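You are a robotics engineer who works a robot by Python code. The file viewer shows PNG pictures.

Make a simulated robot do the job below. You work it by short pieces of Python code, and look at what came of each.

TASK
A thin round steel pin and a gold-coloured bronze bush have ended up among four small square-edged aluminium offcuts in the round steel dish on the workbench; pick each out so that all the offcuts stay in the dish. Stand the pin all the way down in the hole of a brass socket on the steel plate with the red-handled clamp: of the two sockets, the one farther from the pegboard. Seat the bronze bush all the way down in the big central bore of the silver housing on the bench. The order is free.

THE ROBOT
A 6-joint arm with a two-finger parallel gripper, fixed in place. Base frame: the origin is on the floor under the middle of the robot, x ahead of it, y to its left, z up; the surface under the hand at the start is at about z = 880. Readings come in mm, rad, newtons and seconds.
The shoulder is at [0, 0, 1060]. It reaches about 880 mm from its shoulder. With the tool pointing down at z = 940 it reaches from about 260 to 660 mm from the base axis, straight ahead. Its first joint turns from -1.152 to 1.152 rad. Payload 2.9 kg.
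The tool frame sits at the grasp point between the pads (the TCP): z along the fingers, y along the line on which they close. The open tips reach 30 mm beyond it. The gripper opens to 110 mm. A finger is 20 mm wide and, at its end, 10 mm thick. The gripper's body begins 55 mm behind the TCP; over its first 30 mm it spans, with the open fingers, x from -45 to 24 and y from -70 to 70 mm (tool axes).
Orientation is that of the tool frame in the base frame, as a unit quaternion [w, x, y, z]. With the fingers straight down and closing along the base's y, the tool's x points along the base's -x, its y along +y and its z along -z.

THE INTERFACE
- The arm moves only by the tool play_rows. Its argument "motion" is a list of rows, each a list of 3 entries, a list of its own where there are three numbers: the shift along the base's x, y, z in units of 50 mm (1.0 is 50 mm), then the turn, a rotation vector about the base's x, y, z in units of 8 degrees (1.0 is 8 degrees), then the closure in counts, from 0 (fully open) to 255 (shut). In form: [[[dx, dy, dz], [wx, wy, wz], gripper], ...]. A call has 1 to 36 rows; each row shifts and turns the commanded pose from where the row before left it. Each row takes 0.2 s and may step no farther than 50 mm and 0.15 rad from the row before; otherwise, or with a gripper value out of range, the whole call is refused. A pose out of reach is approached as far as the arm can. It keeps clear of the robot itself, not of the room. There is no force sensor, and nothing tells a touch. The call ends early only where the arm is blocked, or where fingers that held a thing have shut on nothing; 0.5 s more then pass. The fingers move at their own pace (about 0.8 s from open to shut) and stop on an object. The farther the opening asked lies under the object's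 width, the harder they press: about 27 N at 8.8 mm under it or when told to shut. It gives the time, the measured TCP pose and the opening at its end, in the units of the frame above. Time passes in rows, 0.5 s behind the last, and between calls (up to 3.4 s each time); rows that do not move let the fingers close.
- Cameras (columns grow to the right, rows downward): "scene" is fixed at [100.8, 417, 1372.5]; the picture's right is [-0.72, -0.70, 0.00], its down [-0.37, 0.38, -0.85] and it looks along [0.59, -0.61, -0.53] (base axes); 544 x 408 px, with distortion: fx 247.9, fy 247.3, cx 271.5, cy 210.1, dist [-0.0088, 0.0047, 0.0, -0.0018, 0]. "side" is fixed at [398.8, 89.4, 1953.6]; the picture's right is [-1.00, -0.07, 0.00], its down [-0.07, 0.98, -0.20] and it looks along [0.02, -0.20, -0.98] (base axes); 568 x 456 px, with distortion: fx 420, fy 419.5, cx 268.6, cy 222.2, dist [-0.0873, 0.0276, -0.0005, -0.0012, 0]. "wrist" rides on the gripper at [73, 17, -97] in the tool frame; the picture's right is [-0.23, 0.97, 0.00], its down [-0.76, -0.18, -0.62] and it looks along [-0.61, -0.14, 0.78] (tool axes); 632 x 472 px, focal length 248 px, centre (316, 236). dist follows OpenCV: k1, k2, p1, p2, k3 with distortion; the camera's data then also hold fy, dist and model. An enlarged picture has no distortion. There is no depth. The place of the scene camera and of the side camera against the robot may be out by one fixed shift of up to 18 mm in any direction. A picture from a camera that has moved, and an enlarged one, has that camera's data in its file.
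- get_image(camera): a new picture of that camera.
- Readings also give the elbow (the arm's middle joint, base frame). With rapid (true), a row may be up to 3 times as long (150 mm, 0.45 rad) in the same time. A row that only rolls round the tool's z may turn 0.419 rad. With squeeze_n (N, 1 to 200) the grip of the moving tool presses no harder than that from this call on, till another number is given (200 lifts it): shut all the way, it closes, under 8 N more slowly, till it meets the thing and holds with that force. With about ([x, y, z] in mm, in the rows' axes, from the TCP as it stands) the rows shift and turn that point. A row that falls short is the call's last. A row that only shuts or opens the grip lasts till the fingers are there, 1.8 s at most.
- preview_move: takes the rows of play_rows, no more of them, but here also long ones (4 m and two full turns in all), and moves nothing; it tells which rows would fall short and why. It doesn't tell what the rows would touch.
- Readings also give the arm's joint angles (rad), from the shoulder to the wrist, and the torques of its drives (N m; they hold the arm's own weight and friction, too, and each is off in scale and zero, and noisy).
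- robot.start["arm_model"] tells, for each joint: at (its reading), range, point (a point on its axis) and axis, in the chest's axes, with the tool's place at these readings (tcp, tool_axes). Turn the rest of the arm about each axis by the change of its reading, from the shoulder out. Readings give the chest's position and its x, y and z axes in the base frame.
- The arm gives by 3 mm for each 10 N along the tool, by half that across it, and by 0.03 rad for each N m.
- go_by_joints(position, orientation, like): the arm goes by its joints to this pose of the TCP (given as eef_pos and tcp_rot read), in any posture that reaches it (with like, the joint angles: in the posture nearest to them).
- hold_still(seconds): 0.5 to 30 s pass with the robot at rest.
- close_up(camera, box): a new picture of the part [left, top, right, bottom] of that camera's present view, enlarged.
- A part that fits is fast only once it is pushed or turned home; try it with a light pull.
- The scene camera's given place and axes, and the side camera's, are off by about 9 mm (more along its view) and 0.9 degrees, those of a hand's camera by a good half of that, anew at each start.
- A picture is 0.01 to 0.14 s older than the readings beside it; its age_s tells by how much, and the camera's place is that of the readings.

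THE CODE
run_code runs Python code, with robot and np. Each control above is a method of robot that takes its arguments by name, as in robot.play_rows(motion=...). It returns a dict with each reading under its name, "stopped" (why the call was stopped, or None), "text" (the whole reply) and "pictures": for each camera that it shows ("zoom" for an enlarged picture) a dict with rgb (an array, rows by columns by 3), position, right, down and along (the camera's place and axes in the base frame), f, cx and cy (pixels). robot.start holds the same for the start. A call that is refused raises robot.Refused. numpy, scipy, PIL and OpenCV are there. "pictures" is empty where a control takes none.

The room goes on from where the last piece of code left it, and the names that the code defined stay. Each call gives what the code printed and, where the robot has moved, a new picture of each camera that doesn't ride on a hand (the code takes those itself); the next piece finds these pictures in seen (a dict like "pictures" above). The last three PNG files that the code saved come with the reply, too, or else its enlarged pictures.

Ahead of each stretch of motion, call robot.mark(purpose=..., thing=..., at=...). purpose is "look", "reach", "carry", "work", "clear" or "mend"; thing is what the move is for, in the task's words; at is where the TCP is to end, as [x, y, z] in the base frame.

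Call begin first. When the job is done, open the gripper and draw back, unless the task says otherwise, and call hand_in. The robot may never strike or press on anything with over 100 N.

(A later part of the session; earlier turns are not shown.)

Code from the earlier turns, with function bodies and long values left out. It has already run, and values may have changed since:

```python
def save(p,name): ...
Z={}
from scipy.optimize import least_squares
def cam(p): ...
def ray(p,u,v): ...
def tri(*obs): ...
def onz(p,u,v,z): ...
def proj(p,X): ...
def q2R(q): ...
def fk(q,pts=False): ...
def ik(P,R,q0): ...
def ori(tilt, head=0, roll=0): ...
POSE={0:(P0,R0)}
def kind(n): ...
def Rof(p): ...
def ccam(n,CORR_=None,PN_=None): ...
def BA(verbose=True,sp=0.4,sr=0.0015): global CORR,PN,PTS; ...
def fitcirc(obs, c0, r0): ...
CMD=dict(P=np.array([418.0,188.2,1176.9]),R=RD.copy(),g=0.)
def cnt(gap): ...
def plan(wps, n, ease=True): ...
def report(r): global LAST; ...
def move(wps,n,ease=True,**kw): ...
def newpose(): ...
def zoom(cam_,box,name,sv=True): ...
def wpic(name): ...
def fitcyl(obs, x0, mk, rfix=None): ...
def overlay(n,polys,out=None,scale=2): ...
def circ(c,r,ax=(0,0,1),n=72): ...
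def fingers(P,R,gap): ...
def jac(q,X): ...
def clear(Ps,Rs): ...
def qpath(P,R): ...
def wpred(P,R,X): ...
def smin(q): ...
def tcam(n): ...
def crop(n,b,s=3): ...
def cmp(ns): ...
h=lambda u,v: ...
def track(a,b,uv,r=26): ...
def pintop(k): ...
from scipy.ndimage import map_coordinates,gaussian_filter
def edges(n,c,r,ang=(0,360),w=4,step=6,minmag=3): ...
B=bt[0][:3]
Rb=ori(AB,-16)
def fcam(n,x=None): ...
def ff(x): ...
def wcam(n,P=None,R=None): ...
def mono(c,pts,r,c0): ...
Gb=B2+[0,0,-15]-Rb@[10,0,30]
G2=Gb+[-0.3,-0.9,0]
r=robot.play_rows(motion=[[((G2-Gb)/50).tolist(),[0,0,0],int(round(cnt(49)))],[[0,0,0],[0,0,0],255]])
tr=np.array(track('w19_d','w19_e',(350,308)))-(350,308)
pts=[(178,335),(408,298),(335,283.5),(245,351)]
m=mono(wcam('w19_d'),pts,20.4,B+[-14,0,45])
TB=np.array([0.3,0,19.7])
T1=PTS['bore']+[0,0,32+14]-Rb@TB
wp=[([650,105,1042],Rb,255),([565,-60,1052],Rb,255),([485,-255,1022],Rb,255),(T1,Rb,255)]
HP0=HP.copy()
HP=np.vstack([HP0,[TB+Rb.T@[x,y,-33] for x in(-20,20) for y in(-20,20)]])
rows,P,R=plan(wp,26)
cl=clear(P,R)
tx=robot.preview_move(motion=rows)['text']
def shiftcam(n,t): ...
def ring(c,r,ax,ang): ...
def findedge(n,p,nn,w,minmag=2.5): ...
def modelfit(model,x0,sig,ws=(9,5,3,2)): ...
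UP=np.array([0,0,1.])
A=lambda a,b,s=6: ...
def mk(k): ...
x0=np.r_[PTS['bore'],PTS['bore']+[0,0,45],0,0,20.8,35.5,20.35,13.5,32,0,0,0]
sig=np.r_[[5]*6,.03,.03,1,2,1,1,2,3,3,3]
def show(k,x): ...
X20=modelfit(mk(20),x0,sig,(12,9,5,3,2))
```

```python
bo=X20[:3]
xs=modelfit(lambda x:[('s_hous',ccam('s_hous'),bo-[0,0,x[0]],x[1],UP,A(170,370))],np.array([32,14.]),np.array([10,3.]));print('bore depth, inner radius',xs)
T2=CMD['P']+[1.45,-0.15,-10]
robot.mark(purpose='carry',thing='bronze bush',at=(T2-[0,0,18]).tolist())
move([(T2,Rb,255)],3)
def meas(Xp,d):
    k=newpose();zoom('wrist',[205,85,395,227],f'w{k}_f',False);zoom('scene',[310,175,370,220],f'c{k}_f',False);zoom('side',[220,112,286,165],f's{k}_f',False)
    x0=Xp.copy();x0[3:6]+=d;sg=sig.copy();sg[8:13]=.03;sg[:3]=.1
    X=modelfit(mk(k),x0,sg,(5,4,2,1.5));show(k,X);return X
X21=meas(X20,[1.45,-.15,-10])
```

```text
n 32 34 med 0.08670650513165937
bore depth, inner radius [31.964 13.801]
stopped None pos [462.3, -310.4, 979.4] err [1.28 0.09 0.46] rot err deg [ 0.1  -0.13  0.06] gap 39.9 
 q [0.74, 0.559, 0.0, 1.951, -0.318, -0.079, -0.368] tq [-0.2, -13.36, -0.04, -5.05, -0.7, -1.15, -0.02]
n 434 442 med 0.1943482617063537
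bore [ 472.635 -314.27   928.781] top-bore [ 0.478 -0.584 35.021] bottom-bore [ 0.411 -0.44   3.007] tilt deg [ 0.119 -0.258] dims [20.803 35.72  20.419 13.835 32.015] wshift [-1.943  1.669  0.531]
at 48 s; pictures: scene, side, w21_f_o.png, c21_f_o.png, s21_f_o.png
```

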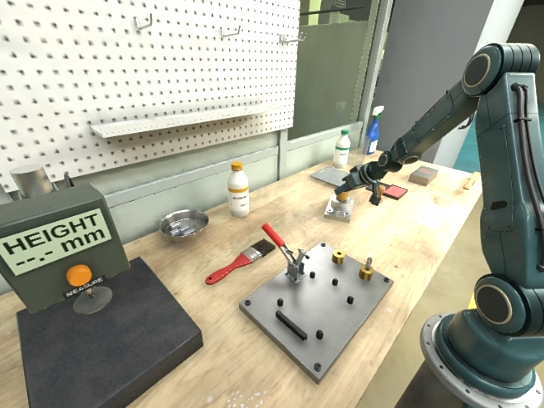

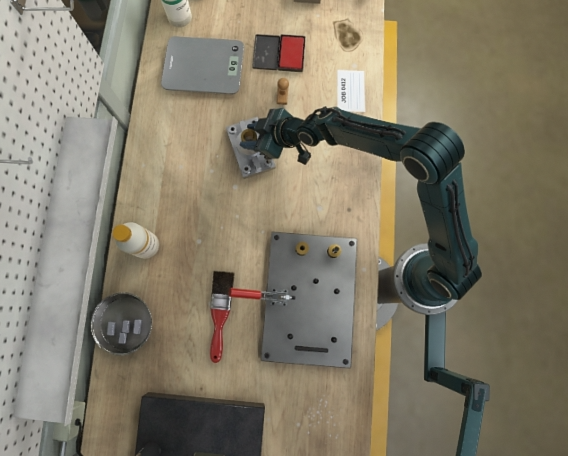

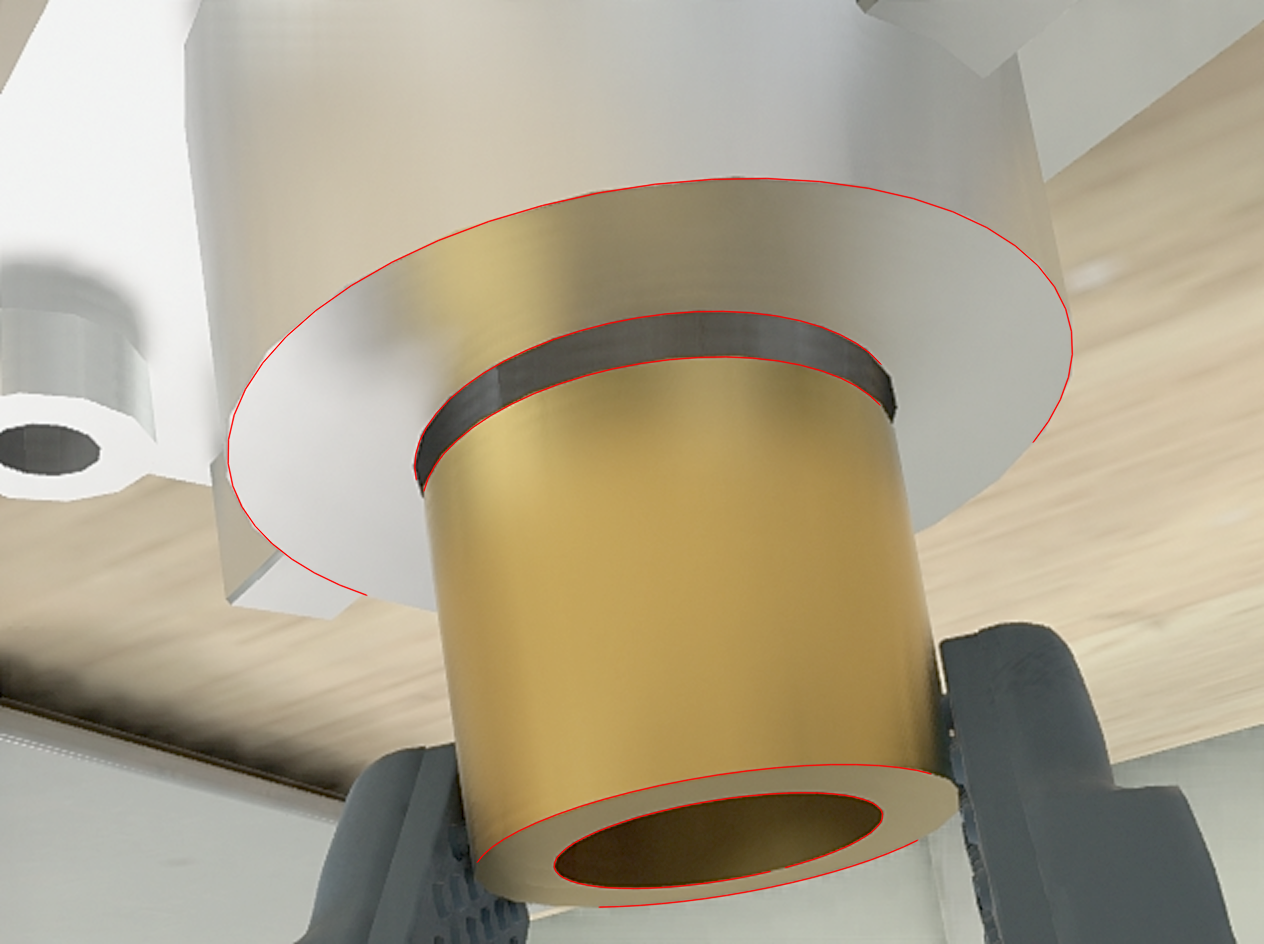

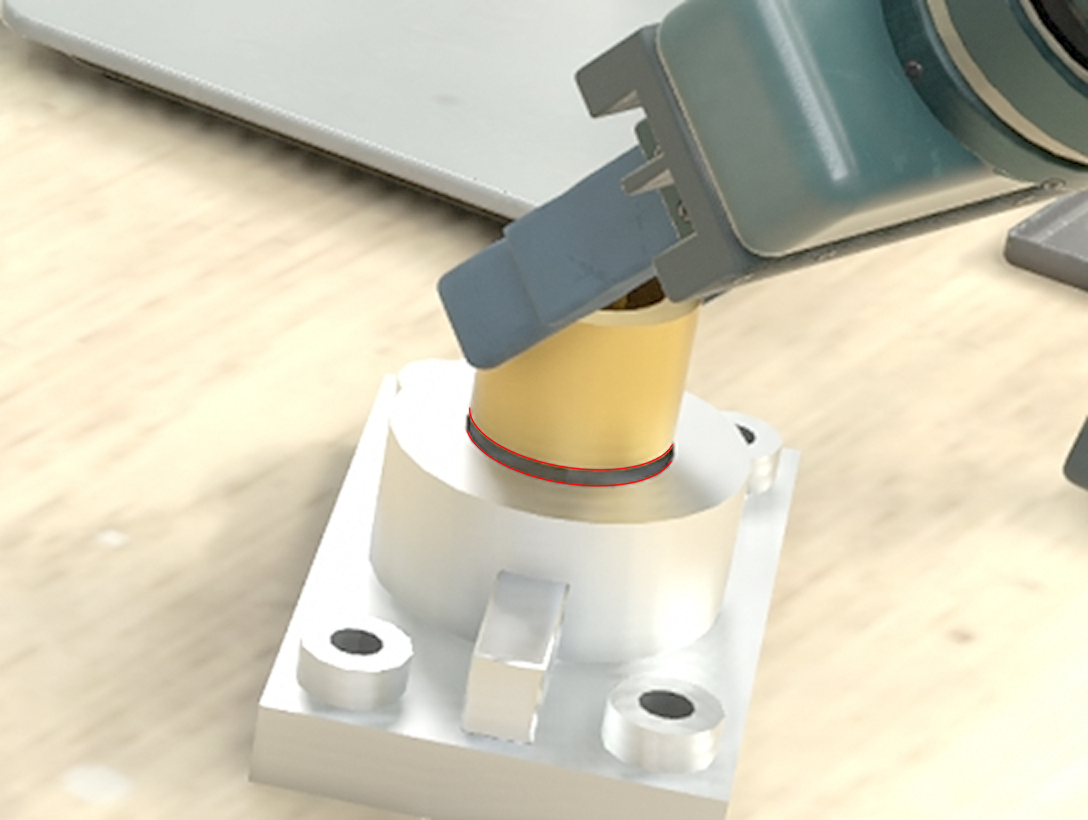

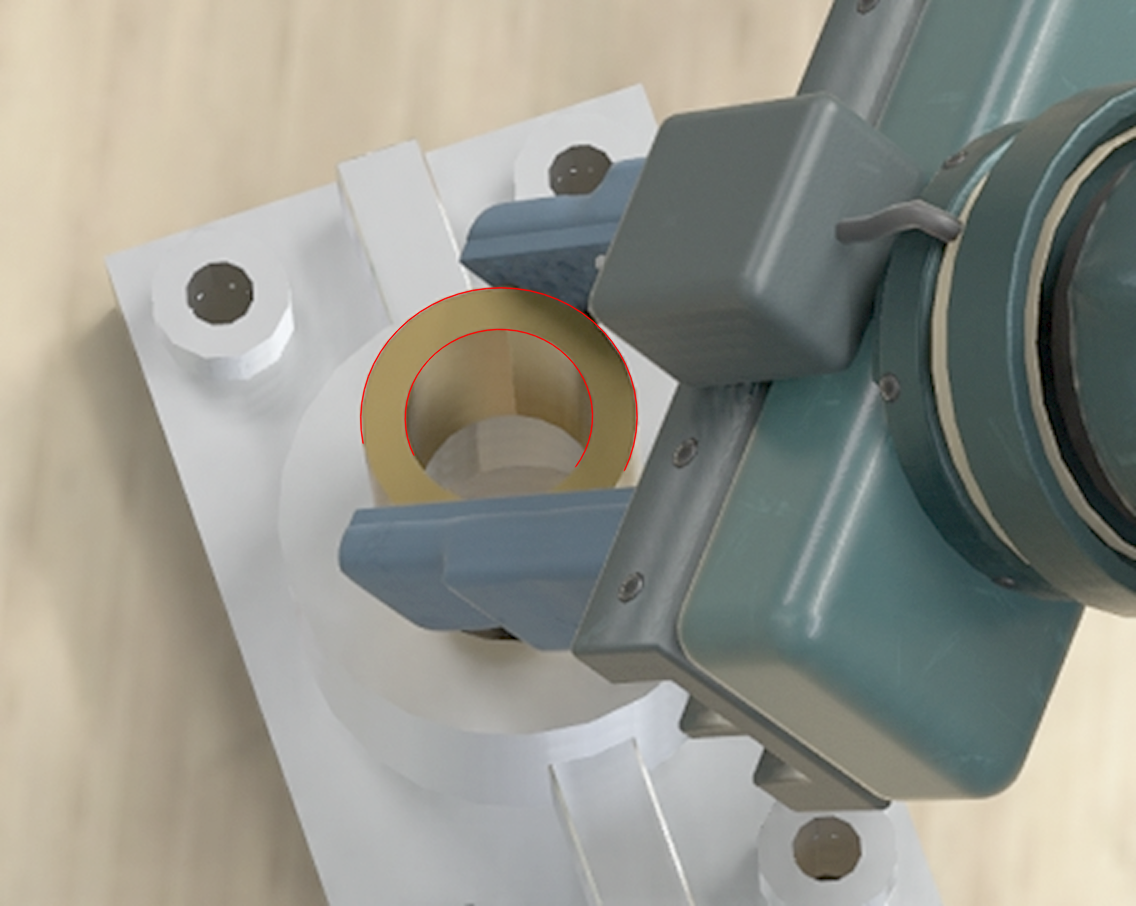

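```python
robot.mark(purpose='carry',thing='bronze bush',at=(CMD['P']+[-.4,.4,-19]).tolist())
r=robot.play_rows(motion=[[[-.4/50,.42/50,-1.8/50],[0,0,0],255],[[0,0,-1.8/50],[0,0,0],255],[[0,0,-1.9/50],[0,0,0],255]]);CMD['P']=CMD['P']+[-.4,.42,-5.5];report(r)
X22=meas(X21,[-.4,.42,-4.5])
```

```text
stopped None pos [460.3, -310.2, 973.1] err [-0.32 -0.13 -0.34] rot err deg [-0.11 -0.1  -0.03] gap 39.9 
 q [0.737, 0.569, 0.0, 1.957, -0.314, -0.096, -0.372] tq [-1.71, -13.57, -0.19, -4.96, -0.96, -0.85, 0.1]
n 341 442 med 0.1893267442912996
bore [ 472.645 -314.234  928.759] top-bore [ 0.047  0.76  30.882] bottom-bore [-0.088  0.885 -1.129] tilt deg [ 0.241 -0.222] dims [20.806 35.723 20.404 13.847 32.011] wshift [-2.945  1.528  0.785]
at 49 s; pictures: scene, side, w22_f_o.png, c22_f_o.png, s22_f_o.png
```

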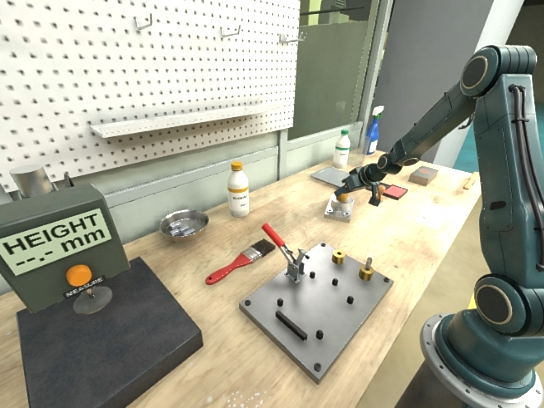

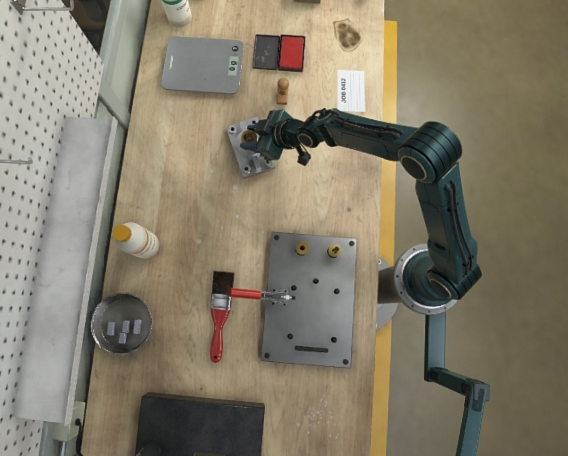

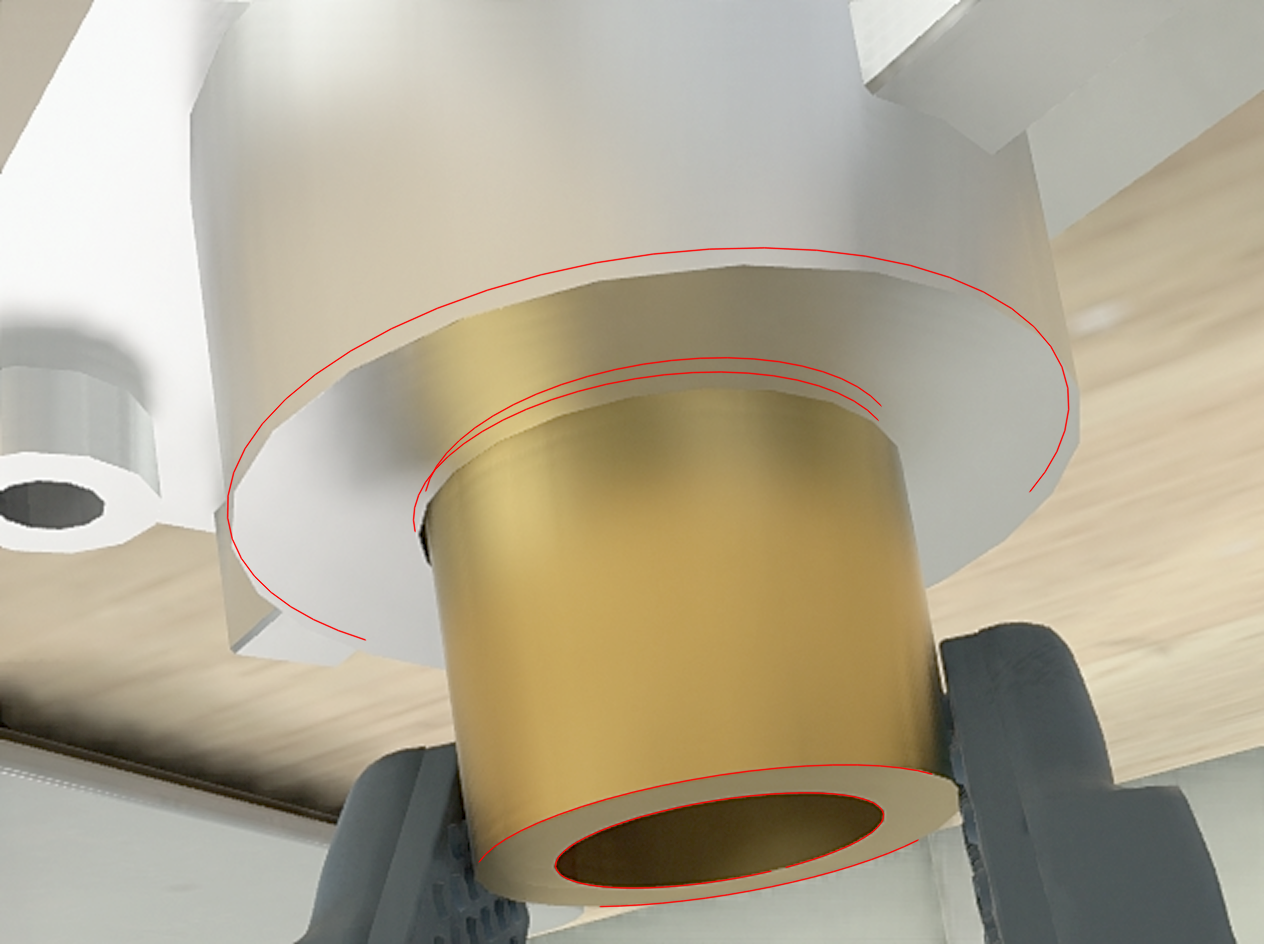

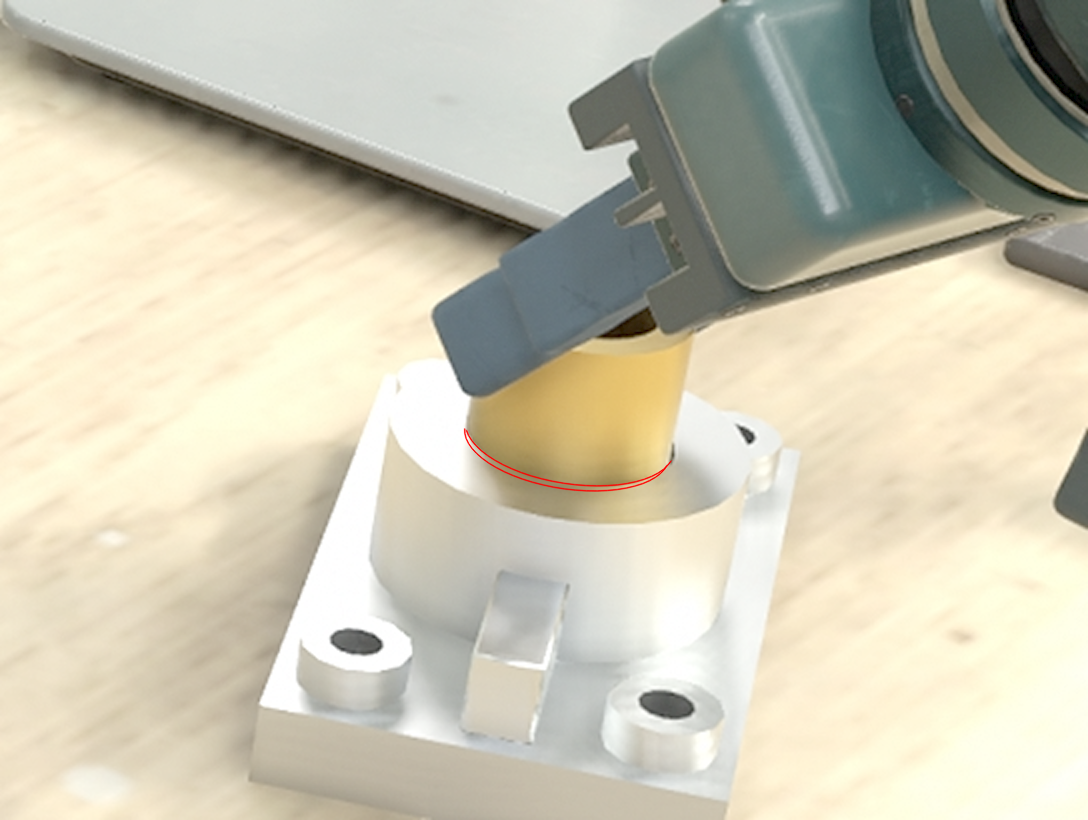

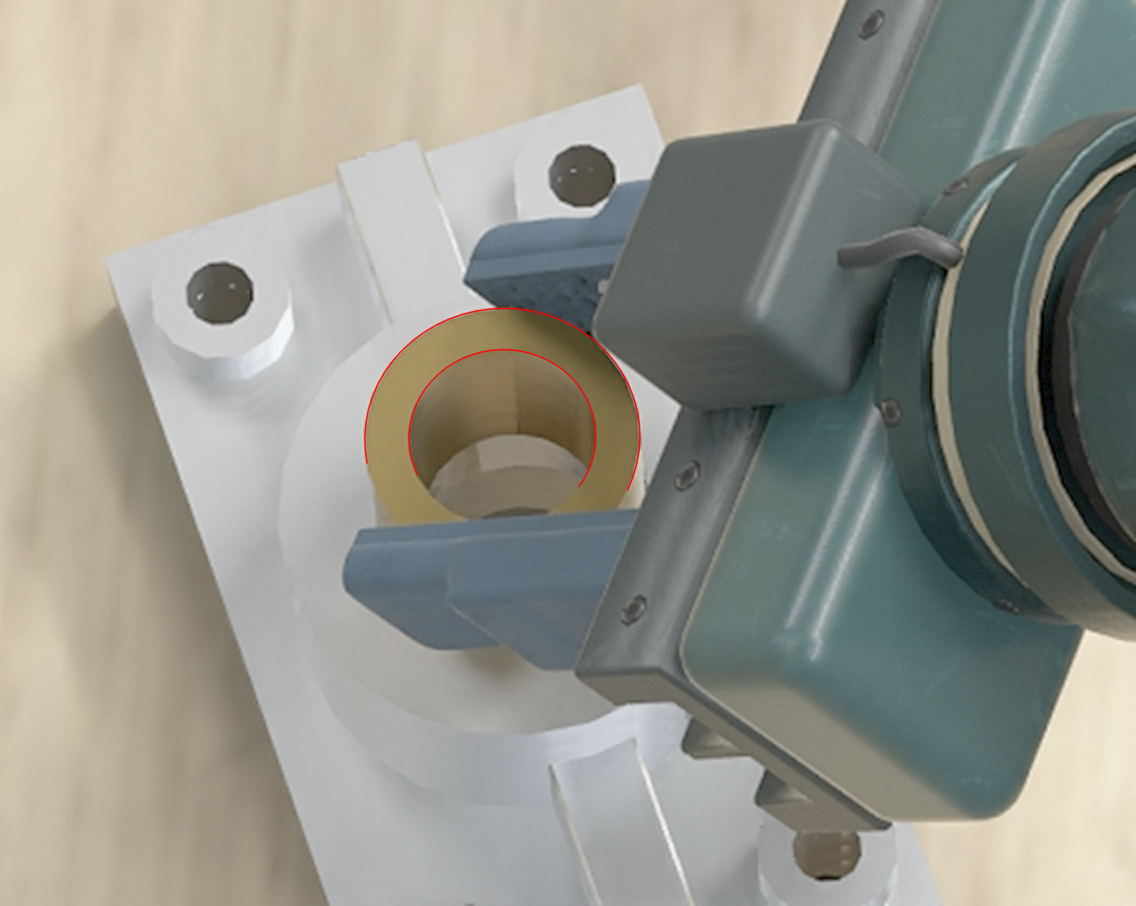

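```python
T3=CMD['P']+[-.25,-.5,-14]
robot.mark(purpose='carry',thing='bronze bush',at=T3.tolist())
move([(CMD['P']+[-.25,-.5,-3],Rb,255),(T3,Rb,255)],5)
k=newpose();zoom('wrist',[205,115,395,257],f'w{k}_f');zoom('scene',[310,175,370,220],f'c{k}_f');zoom('side',[220,112,286,165],f's{k}_f')
```

```text
stopped None pos [462.3, -310.1, 960.2] err [1.93 0.47 0.76] rot err deg [-0.   -0.12  0.01] gap 39.9 
 q [0.74, 0.599, 0.0, 1.963, -0.319, -0.127, -0.384] tq [-0.33, -13.28, -0.11, -4.66, -0.64, -1.05, 0.01]
at 50 s; pictures: scene, side, w23_f.png, c23_f.png, s23_f.png
```

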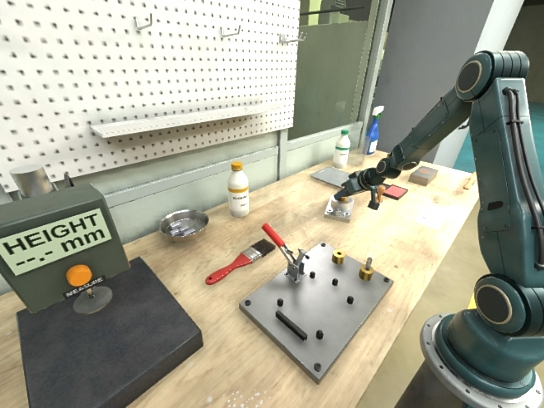

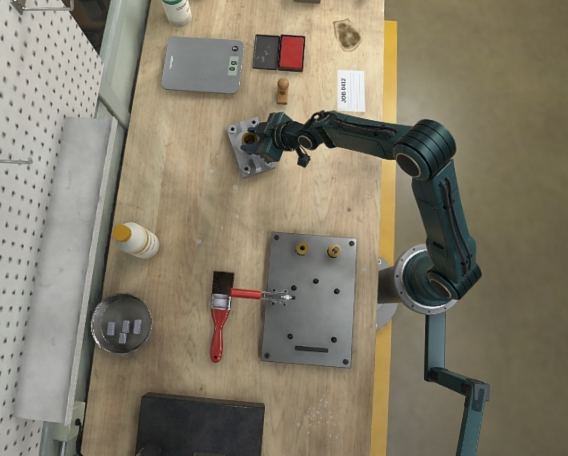

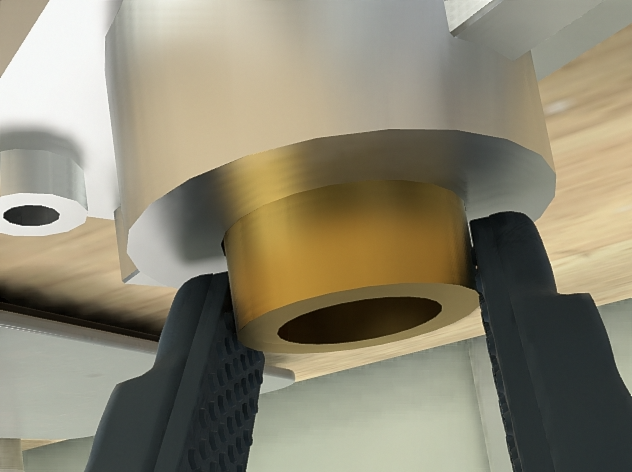

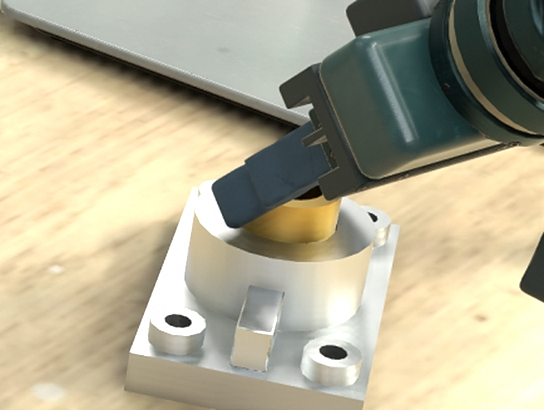

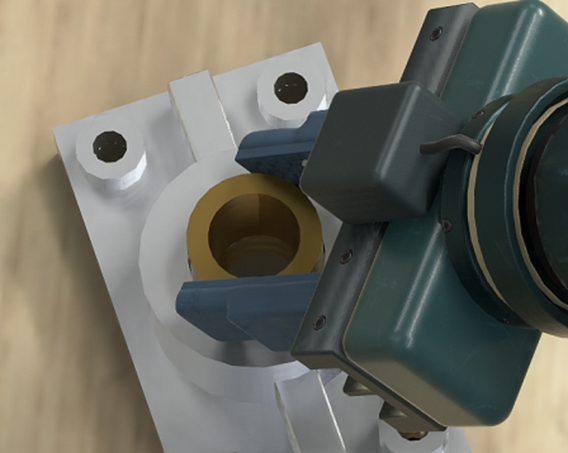

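```python
robot.mark(purpose='clear',thing='bronze bush',at=CMD['P'].tolist())
r=robot.play_rows(motion=[[[0,0,0],[0,0,0],int(round(cnt(48)))]]);CMD['g']=cnt(48);report(r)
k=newpose();zoom('wrist',[240,135,370,232],f'w{k}_f');zoom('scene',[310,175,370,220],f'c{k}_f');zoom('side',[220,112,286,165],f's{k}_f')
```

```text
stopped None pos [462.5, -310.2, 960.4] err [2.13 0.37 0.96] rot err deg [-0.05 -0.11  0.12] gap 48.1 
 q [0.74, 0.599, 0.0, 1.963, -0.319, -0.127, -0.384] tq [-0.24, -12.67, -0.18, -3.94, -0.57, -0.73, 0.04]
at 51 s; pictures: scene, side, w24_f.png, c24_f.png, s24_f.png
```

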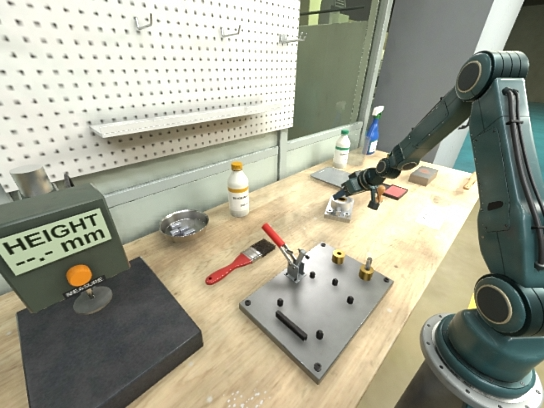

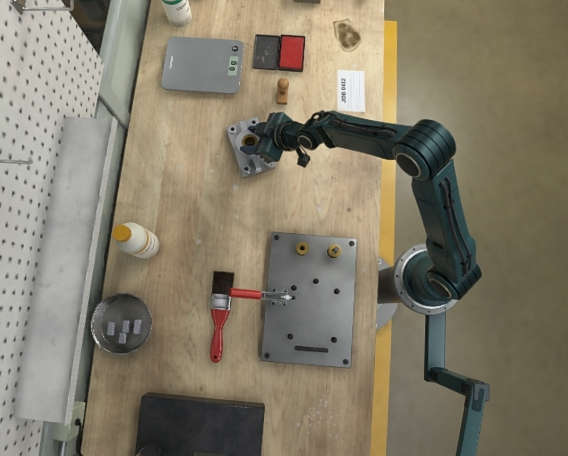

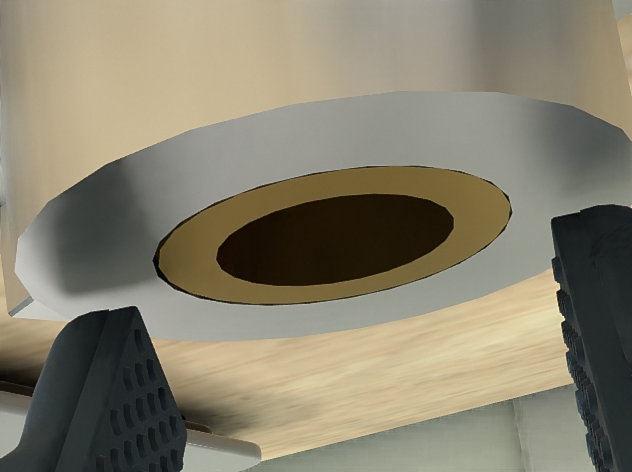

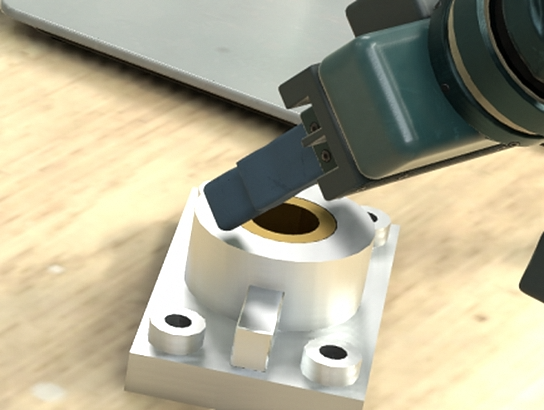

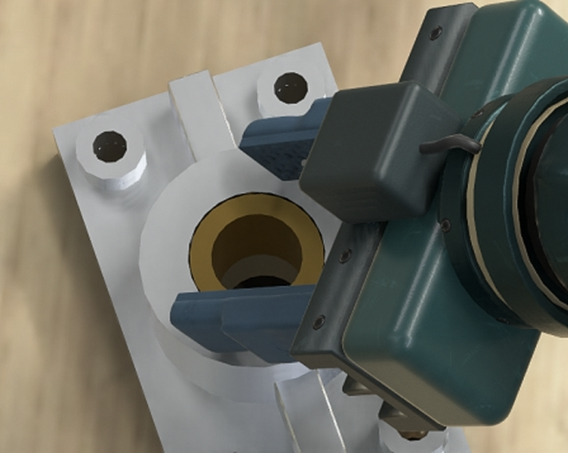

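```python
E=CMD['P']+[-30,10,110]
robot.mark(purpose='clear',thing='bronze bush',at=E.tolist())
move([(CMD['P']+[-3,1,22],Rb,cnt(48)),(E,Rb,0)],6)
k=newpose();zoom('side',[220,112,286,165],'s_end_h');zoom('scene',[300,185,420,290],'c_end');zoom('side',[85,285,165,360],'s_end_d')
```

```text
stopped None pos [431.8, -302.3, 1069.6] err [ 1.43 -1.73  0.16] rot err deg [0.14 0.12 0.06] gap 109.6 
 q [0.777, 0.332, 0.0, 1.963, -0.344, 0.134, -0.325] tq [-0.1, -10.28, -0.24, -5.53, -0.52, -0.72, 0.07]
at 52 s; pictures: scene, side, s_end_h.png, c_end.png, s_end_d.png
```

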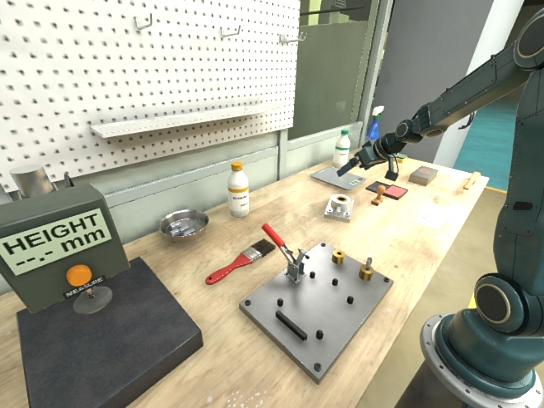

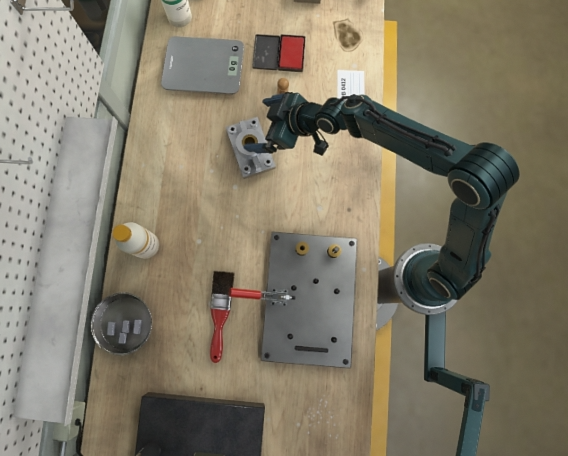

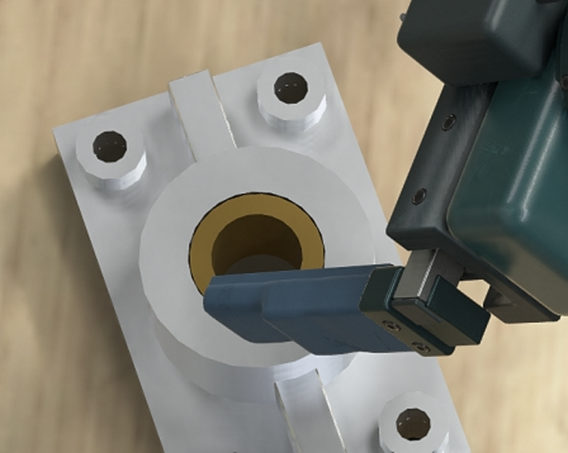

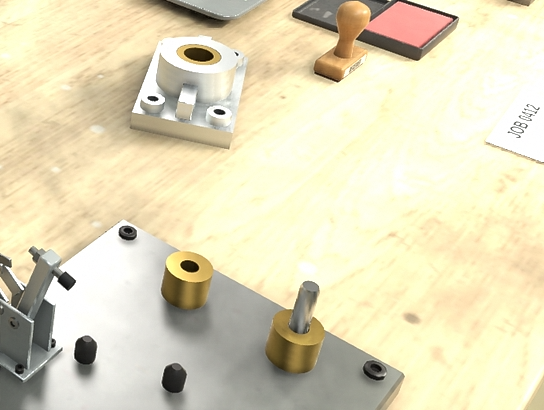

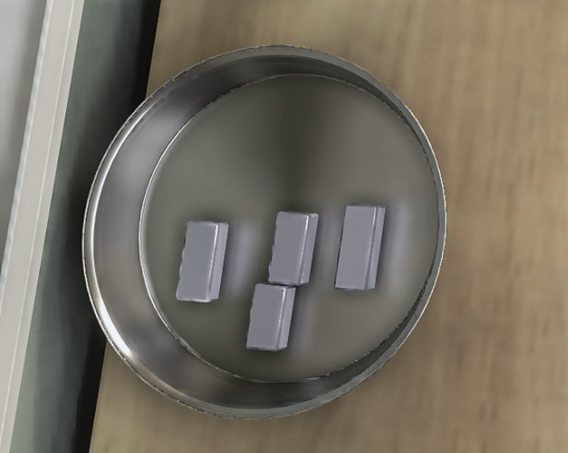

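Request:
hand_in()

```text
Handed in.
```

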